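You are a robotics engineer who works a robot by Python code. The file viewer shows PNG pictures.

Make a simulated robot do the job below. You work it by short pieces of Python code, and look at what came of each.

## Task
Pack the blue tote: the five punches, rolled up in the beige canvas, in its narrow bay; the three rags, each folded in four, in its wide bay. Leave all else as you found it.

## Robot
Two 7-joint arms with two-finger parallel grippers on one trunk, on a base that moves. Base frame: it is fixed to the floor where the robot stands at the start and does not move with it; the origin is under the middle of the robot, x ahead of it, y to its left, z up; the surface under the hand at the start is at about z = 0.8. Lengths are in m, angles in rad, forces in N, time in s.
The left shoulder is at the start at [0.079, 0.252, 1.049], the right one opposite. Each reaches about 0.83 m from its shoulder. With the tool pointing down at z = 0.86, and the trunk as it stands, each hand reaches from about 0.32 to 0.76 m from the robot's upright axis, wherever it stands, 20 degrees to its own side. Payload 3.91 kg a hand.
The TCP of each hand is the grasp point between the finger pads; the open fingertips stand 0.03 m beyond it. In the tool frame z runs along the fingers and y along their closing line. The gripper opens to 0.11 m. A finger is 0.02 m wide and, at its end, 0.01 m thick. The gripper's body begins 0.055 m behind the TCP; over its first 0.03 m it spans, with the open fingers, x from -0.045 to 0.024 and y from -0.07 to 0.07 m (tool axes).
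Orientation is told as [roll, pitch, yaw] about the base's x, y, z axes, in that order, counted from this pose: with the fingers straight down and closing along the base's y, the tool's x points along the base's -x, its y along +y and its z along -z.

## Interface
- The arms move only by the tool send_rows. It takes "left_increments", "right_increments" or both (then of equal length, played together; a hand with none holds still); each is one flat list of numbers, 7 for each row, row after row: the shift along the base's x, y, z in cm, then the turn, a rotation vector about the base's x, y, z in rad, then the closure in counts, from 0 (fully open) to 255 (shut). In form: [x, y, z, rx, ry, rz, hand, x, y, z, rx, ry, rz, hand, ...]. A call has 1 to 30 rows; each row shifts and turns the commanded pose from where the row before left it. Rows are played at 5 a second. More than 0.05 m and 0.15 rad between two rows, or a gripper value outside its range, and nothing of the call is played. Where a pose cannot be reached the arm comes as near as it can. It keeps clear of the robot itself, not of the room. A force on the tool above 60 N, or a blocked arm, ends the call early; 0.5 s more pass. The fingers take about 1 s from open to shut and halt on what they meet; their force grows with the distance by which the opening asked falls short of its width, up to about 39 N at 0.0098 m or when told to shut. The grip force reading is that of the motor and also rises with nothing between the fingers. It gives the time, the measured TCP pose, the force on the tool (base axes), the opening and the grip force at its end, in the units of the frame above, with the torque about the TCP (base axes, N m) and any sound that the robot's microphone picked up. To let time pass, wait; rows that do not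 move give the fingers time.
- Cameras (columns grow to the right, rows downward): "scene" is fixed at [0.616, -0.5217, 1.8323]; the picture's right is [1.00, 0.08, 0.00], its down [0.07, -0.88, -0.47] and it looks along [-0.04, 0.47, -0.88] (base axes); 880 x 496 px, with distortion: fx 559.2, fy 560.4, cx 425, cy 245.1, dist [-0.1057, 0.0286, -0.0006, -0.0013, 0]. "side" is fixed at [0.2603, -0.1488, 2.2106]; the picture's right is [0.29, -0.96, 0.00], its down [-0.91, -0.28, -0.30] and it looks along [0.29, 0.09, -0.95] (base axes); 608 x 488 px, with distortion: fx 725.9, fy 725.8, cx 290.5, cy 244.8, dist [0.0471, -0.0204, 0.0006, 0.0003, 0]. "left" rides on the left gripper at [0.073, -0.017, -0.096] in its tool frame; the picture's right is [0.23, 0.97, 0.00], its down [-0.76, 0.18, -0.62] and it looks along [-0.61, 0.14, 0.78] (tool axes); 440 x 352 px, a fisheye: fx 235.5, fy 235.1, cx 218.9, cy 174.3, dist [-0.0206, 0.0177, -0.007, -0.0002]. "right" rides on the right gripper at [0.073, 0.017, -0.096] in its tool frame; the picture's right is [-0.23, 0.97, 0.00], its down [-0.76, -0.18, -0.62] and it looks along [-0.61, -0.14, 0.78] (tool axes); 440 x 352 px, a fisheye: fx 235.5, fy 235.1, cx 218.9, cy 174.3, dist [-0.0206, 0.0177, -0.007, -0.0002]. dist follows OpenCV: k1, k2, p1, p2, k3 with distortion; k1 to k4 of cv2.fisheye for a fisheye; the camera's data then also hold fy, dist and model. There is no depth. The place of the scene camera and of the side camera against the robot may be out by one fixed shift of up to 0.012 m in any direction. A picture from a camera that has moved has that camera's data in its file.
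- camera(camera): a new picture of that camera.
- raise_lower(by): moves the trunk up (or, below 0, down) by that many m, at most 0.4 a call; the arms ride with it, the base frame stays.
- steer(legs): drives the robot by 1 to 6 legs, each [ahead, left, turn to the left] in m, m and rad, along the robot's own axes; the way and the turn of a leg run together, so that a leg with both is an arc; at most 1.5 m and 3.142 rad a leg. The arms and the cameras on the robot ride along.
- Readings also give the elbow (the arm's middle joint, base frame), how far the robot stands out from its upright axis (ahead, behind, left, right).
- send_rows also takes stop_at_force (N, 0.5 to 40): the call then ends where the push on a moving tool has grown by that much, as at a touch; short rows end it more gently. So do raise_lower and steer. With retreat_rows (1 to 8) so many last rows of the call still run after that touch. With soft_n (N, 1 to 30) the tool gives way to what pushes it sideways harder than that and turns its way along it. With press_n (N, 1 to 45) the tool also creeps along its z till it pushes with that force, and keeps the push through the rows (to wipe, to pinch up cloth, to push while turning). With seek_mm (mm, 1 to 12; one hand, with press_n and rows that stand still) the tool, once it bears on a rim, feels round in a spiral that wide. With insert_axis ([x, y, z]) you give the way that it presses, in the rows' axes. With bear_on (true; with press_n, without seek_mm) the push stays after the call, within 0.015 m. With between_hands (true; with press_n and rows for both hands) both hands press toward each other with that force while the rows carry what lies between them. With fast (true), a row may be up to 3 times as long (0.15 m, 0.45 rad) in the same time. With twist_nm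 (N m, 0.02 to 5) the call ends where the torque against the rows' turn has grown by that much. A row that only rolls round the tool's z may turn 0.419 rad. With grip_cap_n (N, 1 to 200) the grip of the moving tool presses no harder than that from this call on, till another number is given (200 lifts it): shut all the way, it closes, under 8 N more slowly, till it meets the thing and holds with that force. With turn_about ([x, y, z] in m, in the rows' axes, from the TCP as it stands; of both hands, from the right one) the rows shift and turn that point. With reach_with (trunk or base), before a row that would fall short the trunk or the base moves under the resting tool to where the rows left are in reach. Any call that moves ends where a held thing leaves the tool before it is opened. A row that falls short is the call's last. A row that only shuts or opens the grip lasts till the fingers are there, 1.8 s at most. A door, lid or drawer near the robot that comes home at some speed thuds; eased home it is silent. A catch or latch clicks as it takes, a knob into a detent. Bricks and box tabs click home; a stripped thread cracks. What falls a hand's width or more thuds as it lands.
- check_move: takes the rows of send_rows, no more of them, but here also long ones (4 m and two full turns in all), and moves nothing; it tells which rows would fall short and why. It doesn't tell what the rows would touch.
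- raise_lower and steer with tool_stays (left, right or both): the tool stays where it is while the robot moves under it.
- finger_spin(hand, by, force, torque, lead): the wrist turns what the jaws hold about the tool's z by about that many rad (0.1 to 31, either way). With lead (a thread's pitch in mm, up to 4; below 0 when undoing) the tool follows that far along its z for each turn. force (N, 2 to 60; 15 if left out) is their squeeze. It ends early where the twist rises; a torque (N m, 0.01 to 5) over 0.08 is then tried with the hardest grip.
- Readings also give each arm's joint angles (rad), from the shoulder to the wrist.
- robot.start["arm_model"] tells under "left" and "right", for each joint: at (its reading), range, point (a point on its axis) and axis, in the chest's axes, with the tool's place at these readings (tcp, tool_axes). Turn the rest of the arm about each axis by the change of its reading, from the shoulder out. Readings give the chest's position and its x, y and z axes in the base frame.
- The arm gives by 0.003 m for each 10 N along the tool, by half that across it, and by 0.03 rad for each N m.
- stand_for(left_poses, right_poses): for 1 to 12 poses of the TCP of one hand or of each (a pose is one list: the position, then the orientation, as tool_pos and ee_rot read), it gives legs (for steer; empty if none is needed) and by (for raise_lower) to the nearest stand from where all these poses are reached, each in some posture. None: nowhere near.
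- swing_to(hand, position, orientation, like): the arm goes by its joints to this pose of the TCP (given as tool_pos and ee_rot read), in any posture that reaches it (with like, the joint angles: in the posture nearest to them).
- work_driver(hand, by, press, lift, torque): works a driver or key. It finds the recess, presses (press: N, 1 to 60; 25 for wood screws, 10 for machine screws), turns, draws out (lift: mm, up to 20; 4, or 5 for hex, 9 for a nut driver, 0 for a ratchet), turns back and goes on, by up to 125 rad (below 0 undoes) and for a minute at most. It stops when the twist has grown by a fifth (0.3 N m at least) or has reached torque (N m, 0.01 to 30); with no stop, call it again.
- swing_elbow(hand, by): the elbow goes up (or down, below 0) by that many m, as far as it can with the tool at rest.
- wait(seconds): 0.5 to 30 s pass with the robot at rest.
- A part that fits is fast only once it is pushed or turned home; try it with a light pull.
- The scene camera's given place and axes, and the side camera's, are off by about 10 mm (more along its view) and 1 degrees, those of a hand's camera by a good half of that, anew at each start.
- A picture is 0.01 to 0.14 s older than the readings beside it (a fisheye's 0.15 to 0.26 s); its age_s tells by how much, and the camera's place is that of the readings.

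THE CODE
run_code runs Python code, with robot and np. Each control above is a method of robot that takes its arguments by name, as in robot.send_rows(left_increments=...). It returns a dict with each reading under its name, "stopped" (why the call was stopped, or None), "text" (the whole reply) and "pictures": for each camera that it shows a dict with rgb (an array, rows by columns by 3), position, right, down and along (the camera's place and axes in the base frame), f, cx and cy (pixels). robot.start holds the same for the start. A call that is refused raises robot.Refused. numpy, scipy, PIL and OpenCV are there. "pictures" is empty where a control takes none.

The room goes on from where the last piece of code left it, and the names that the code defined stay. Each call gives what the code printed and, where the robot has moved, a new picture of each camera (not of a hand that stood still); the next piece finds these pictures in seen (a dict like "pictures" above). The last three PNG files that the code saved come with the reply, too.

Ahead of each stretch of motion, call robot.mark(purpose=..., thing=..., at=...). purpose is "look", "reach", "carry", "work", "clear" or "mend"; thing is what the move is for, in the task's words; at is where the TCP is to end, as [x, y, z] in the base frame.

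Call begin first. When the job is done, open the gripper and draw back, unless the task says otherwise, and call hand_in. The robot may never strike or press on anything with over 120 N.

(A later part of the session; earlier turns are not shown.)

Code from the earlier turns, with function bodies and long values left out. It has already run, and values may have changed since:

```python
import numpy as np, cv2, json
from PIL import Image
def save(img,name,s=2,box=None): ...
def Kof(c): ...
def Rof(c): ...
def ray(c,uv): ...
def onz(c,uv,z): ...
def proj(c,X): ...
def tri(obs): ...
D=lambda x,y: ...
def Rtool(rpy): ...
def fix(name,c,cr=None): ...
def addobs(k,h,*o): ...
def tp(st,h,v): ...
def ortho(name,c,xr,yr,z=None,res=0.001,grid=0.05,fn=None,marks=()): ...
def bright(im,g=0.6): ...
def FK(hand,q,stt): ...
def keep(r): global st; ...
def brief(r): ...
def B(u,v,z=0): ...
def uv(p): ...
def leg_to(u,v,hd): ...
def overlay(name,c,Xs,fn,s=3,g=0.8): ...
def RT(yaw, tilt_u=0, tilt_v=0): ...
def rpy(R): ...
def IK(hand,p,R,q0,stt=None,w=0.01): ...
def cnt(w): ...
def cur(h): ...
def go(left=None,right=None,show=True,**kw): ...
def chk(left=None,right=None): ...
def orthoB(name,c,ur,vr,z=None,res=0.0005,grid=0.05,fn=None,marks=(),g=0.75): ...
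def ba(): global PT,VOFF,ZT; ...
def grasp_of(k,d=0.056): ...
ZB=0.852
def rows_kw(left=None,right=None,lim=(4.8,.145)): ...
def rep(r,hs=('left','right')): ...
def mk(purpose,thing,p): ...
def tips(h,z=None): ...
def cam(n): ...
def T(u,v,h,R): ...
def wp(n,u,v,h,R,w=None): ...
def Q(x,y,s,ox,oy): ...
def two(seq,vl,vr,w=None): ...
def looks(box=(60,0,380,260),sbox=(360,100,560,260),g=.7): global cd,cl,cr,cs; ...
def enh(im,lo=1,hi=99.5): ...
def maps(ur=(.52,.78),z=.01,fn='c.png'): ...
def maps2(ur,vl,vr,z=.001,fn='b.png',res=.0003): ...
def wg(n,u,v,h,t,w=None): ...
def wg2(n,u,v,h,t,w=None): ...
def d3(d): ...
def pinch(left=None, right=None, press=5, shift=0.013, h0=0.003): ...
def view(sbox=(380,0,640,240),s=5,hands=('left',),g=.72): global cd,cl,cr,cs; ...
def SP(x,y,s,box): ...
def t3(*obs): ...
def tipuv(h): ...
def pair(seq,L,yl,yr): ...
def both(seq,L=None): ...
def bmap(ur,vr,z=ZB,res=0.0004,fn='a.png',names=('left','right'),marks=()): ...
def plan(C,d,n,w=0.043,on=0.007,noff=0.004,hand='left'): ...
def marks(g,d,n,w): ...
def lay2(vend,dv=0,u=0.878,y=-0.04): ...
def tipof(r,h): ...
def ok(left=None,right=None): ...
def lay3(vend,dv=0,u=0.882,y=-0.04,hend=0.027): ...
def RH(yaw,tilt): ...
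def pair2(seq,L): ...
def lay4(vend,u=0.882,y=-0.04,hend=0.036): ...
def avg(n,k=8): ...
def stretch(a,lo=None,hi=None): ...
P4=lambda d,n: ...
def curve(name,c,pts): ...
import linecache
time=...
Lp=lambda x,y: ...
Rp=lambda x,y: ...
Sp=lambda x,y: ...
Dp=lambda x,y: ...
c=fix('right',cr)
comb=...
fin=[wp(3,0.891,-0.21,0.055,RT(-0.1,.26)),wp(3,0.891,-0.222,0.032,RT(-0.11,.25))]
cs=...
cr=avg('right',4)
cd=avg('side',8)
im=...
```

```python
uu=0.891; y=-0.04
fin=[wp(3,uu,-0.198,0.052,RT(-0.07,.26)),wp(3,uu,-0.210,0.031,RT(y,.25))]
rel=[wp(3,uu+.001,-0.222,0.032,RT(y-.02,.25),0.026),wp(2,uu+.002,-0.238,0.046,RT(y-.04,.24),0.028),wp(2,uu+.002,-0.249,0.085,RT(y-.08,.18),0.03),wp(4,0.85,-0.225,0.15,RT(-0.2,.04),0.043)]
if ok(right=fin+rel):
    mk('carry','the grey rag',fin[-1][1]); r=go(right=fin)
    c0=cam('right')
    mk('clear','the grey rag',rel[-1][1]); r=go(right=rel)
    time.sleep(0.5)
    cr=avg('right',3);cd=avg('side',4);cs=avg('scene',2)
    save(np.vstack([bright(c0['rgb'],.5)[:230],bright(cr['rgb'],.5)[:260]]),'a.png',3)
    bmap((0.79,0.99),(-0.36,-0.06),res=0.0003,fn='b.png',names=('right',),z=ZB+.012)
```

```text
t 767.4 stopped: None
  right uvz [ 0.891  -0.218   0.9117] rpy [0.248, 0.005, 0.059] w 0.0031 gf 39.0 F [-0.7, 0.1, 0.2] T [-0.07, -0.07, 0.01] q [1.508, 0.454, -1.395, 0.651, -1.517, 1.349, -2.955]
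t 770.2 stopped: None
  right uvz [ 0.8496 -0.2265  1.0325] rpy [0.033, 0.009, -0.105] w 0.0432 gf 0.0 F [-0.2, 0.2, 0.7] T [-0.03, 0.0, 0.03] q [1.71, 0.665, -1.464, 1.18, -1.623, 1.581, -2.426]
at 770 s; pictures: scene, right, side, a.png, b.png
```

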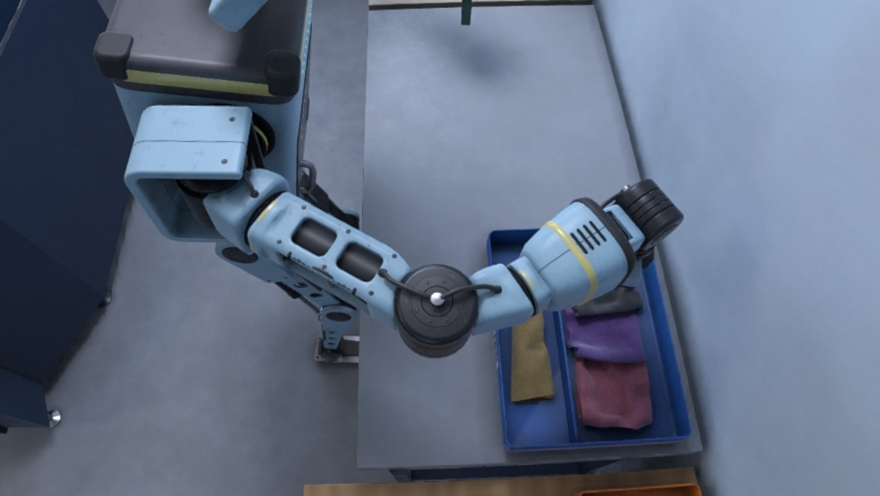

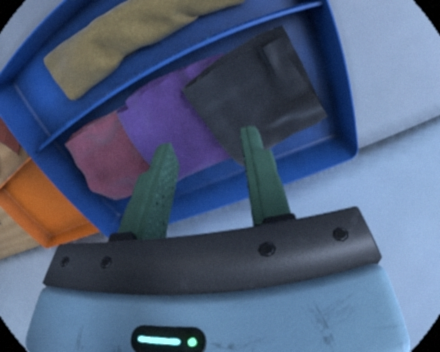

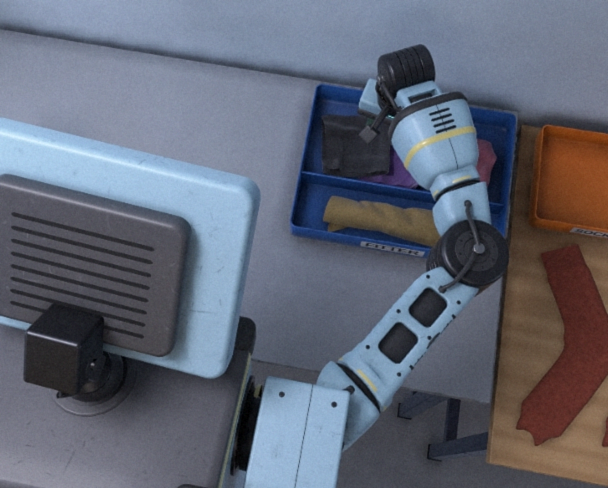

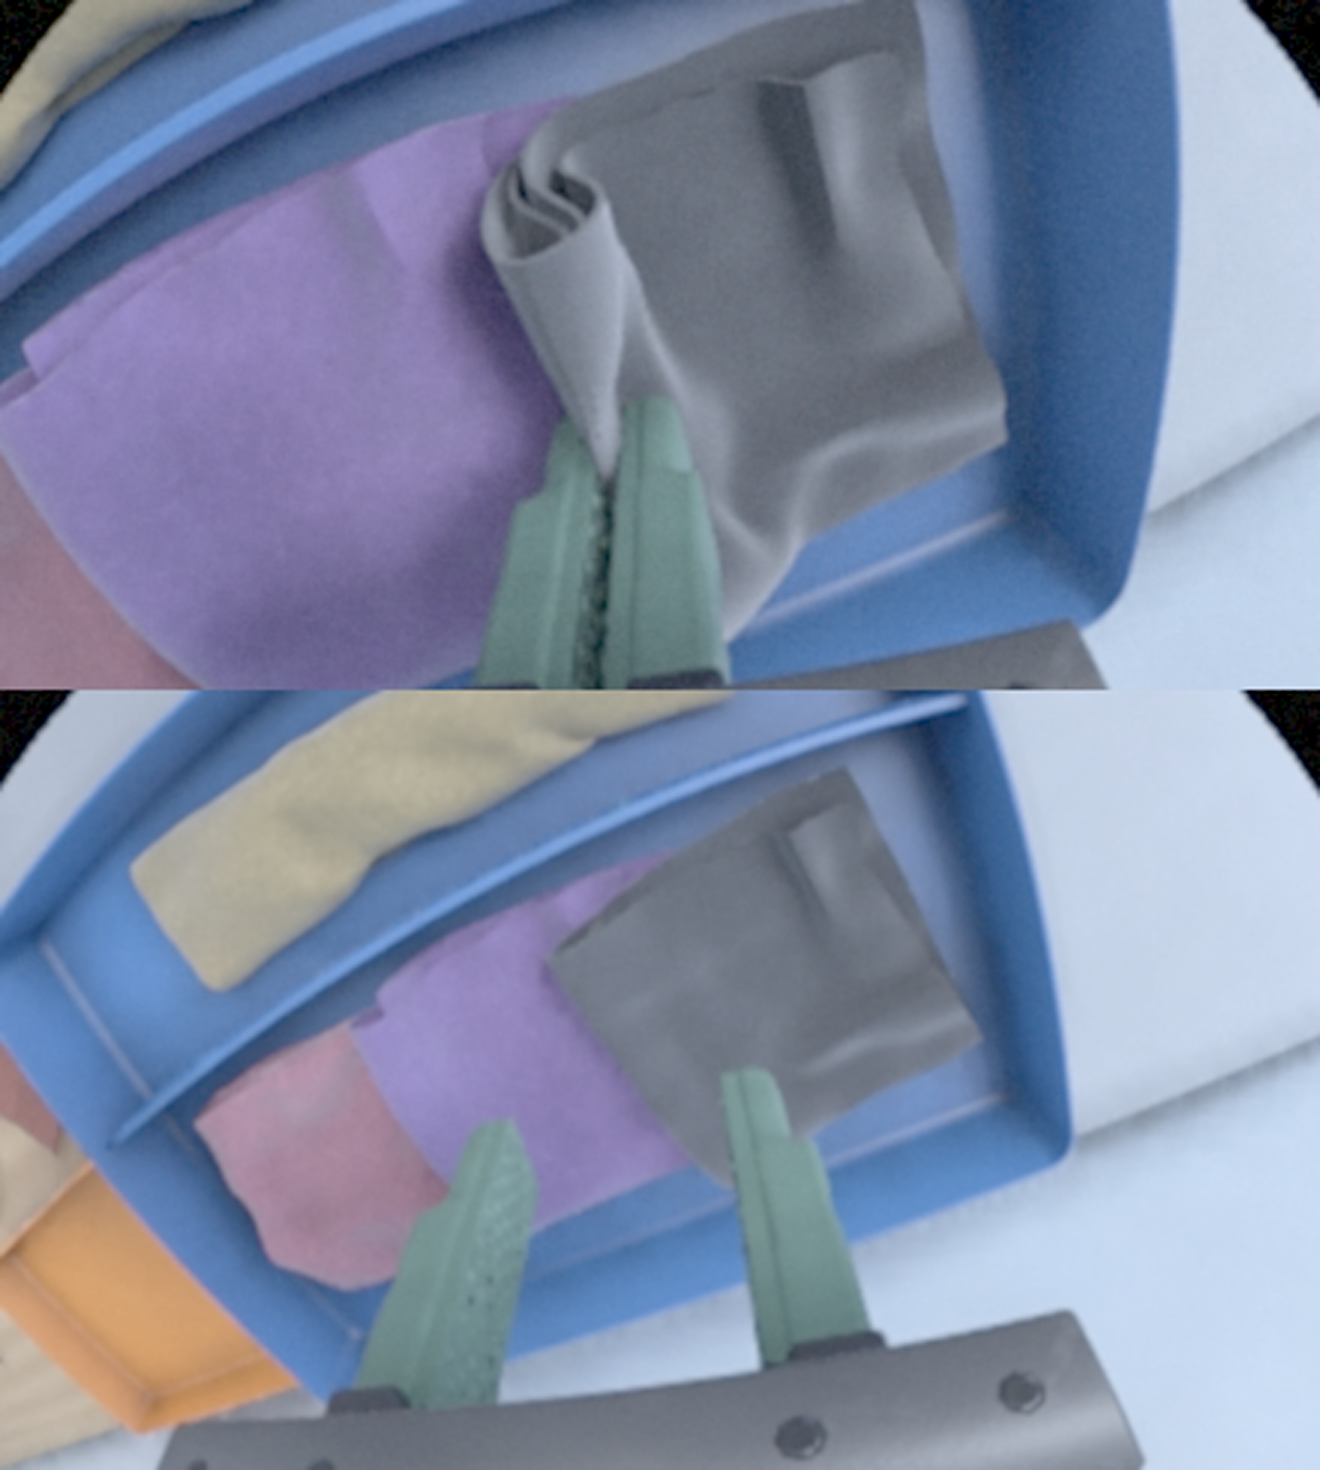

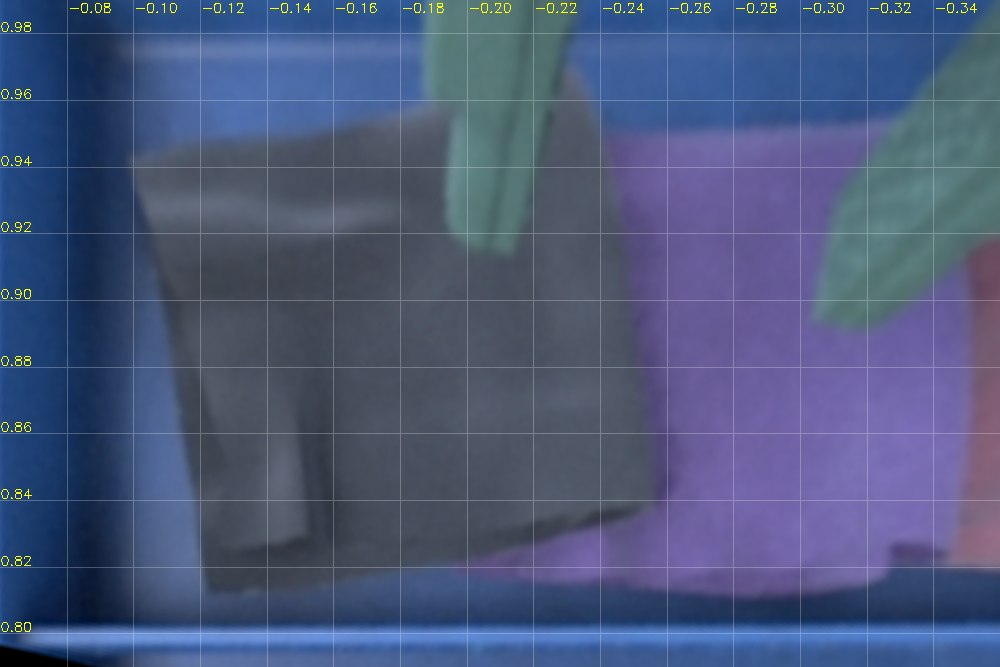

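```python
r_=[wp(11,0.55,-0.03,0.17,RT(-0.1),0.11)]; l=[wp(11,0.56,0.42,0.17,RT(np.pi-0.1),0.11)]
if ok(l,r_):
    mk('clear','the blue tote',r_[-1][1]); r=go(l,r_)
    time.sleep(0.5)
    cr=avg('right',3);cd=avg('side',8);cs=avg('scene',6)
    save(bright(cs['rgb'],.6),'a.png',5,box=(470,205,720,465))
    save(bright(cd['rgb'],.6),'b.png',5,box=(275,70,540,280))
    s0=robot.start['pictures']
    Image.fromarray(np.vstack([np.hstack([s0['scene']['rgb'][:488],s0['side']['rgb']]),np.hstack([np.asarray(cs['rgb'],dtype=np.uint8)[:488],np.asarray(cd['rgb'],dtype=np.uint8)])])).save('c.png')
```

```text
t 773.0 stopped: None
  left uvz [0.5604 0.4195 1.052 ] rpy [-0.002, 0.005, 3.14] w 0.11 gf 0.1 F [0.1, 0.4, -0.1] T [-0.05, 0.02, 0.0] q [2.25, 1.426, -2.037, 2.407, -1.545, 1.511, 0.862]
  right uvz [ 0.5507 -0.029   1.0526] rpy [0.01, 0.0, 0.003] w 0.11 gf 0.3 F [-0.5, -0.1, 0.2] T [0.01, -0.03, 0.03] q [1.702, 0.593, -1.461, 2.361, -1.588, 1.656, -1.281]
at 773 s; pictures: scene, right, left, side, a.png, b.png, c.png
```

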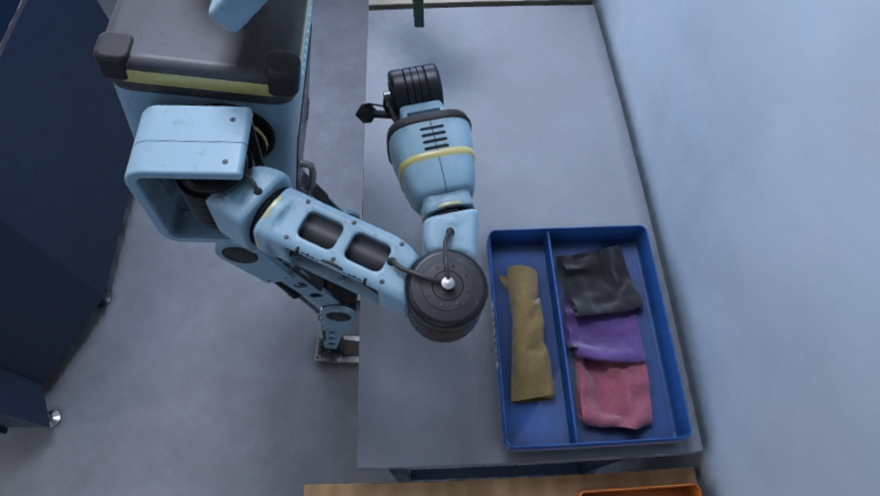

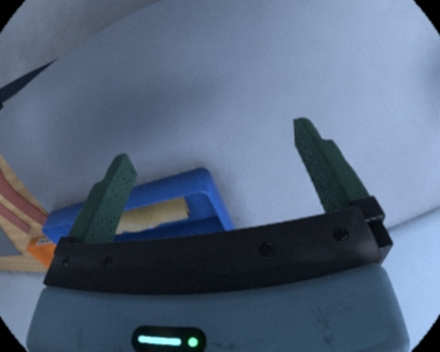

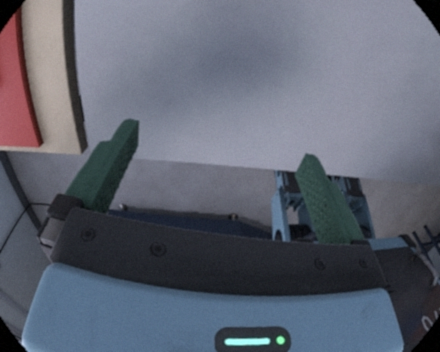

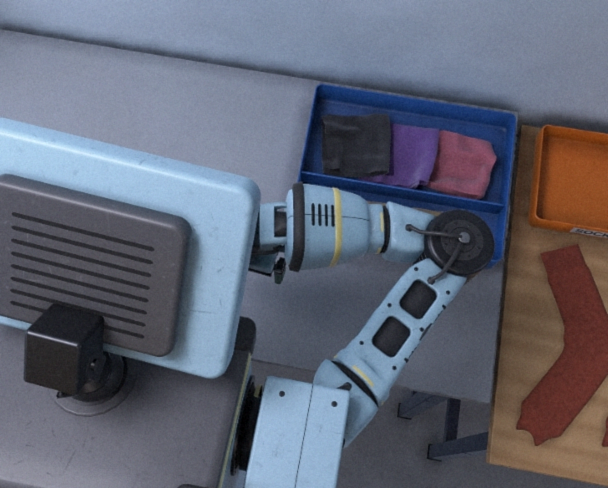

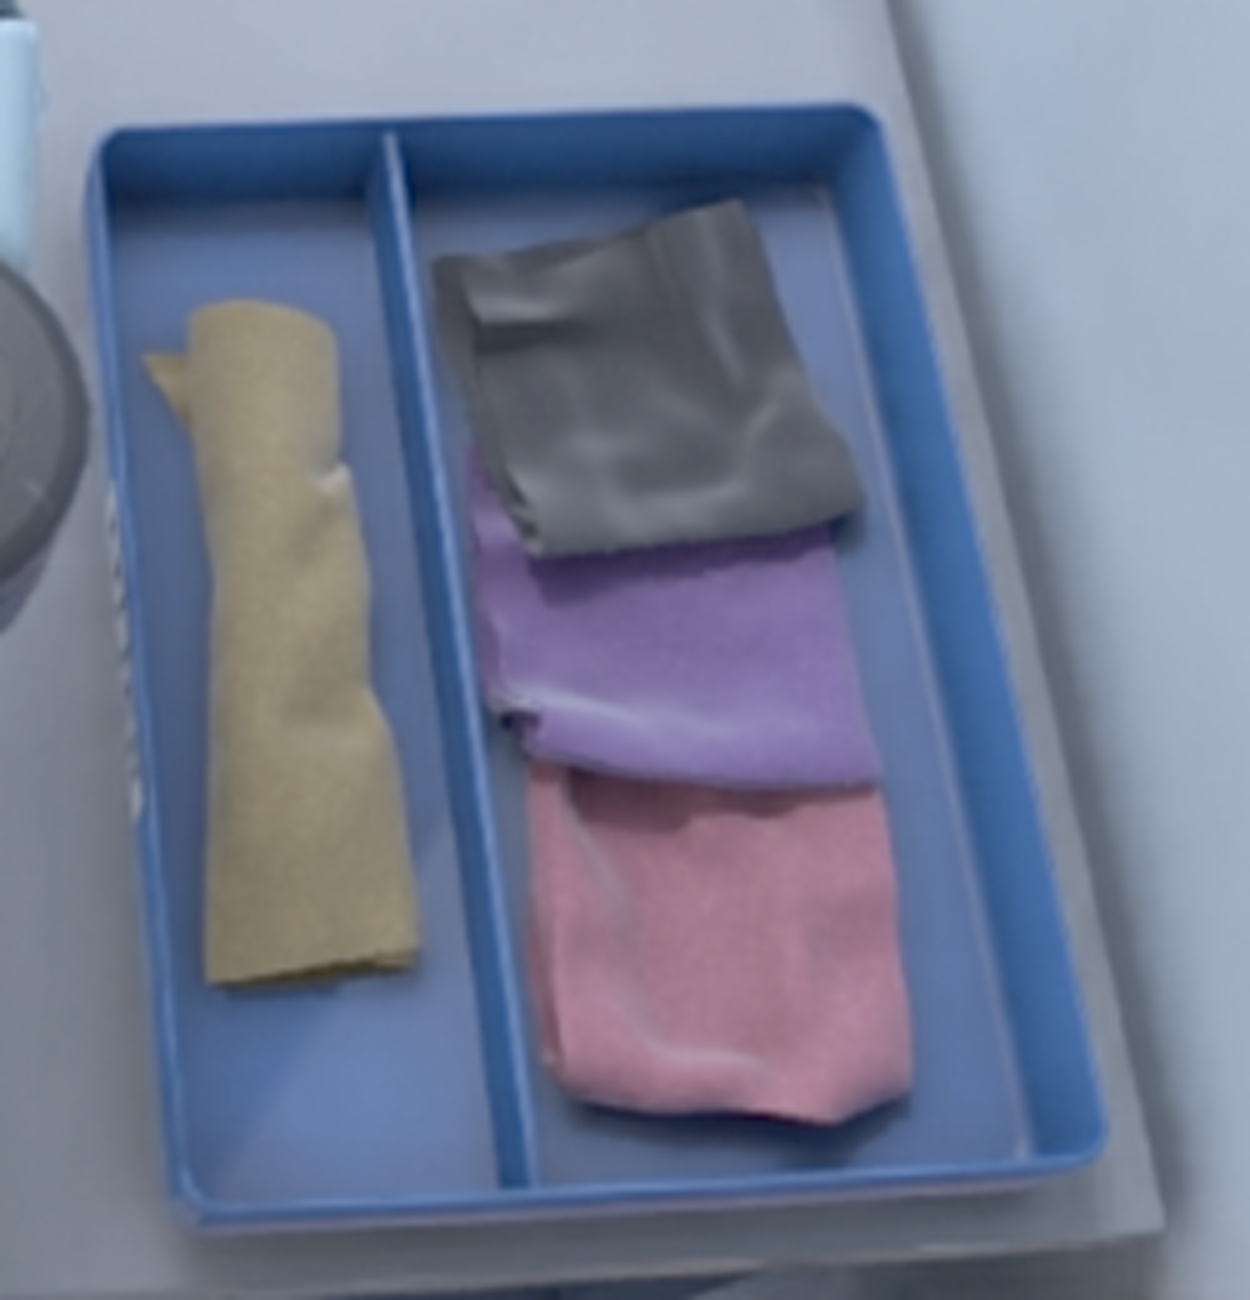

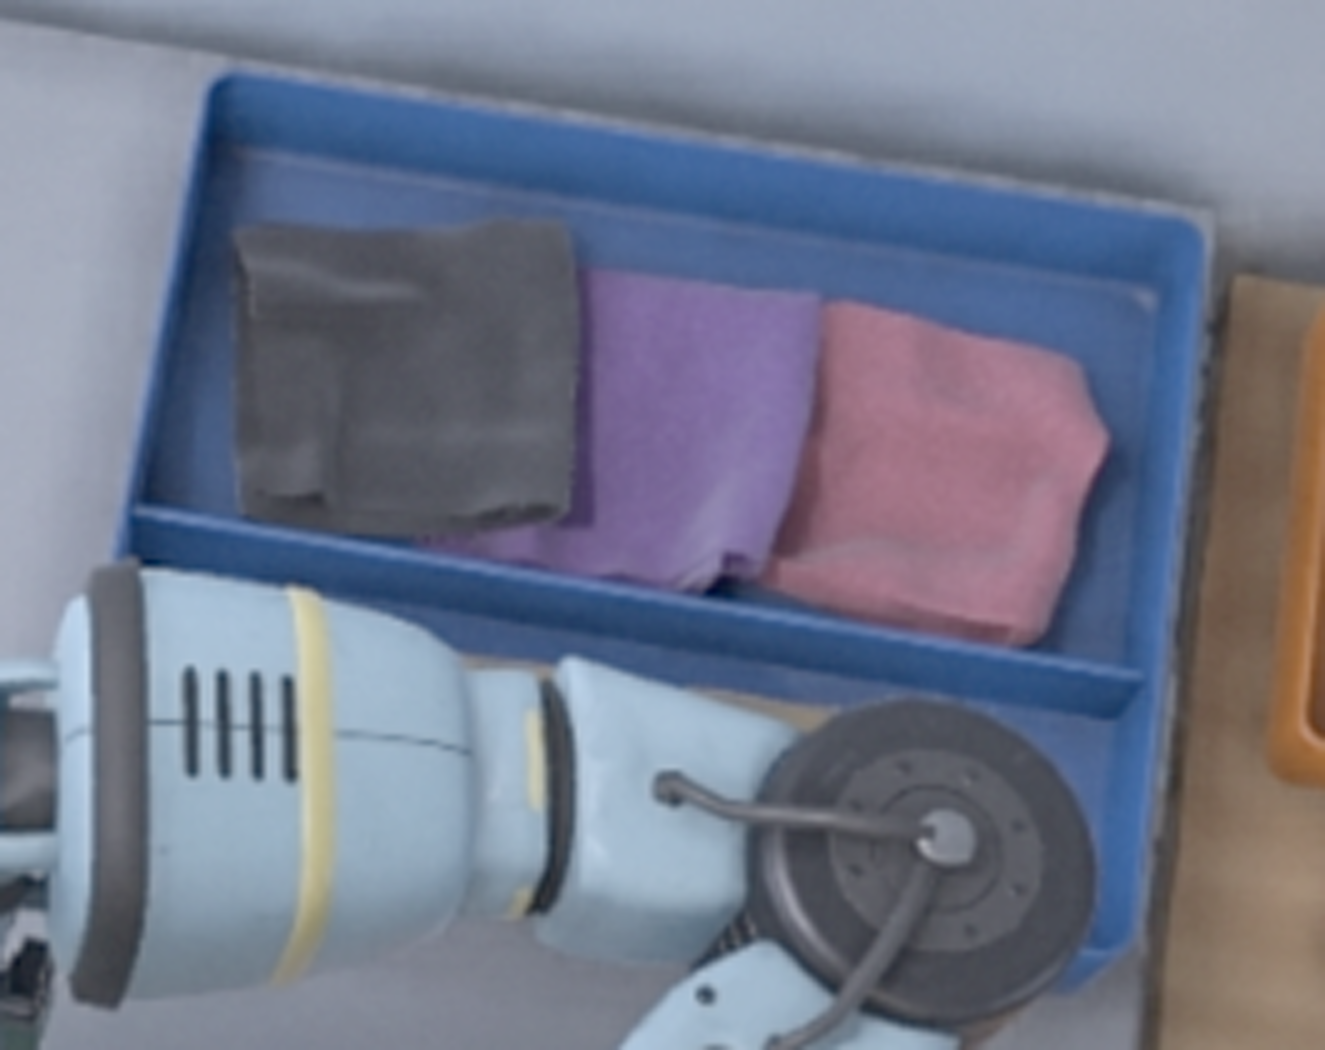

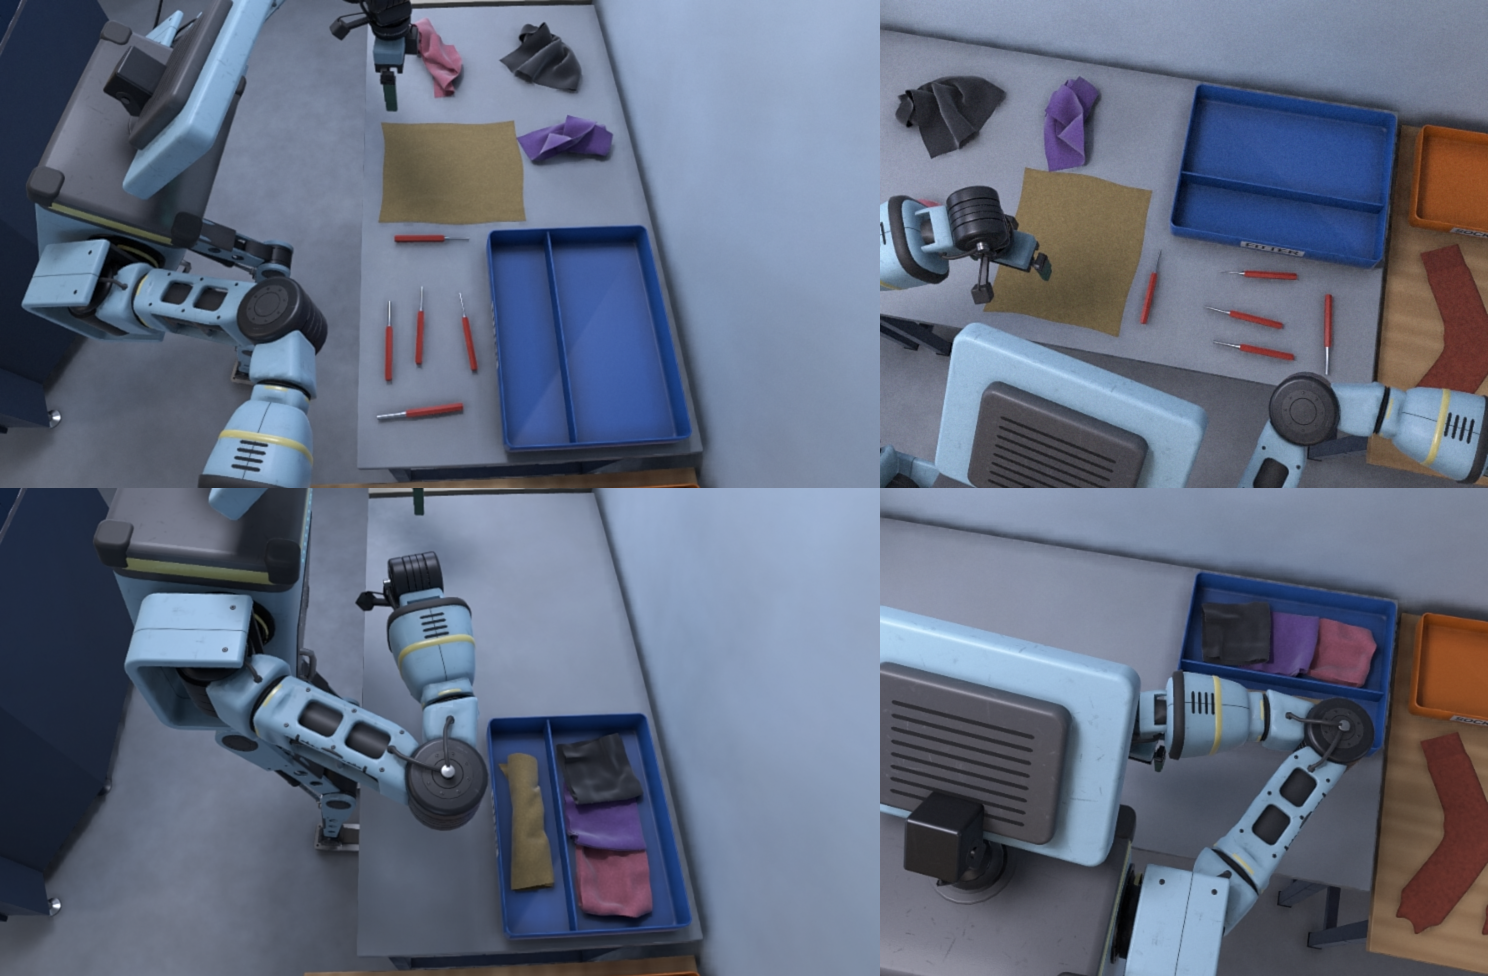

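Request:
hand_in()

```text
Handed in.
```

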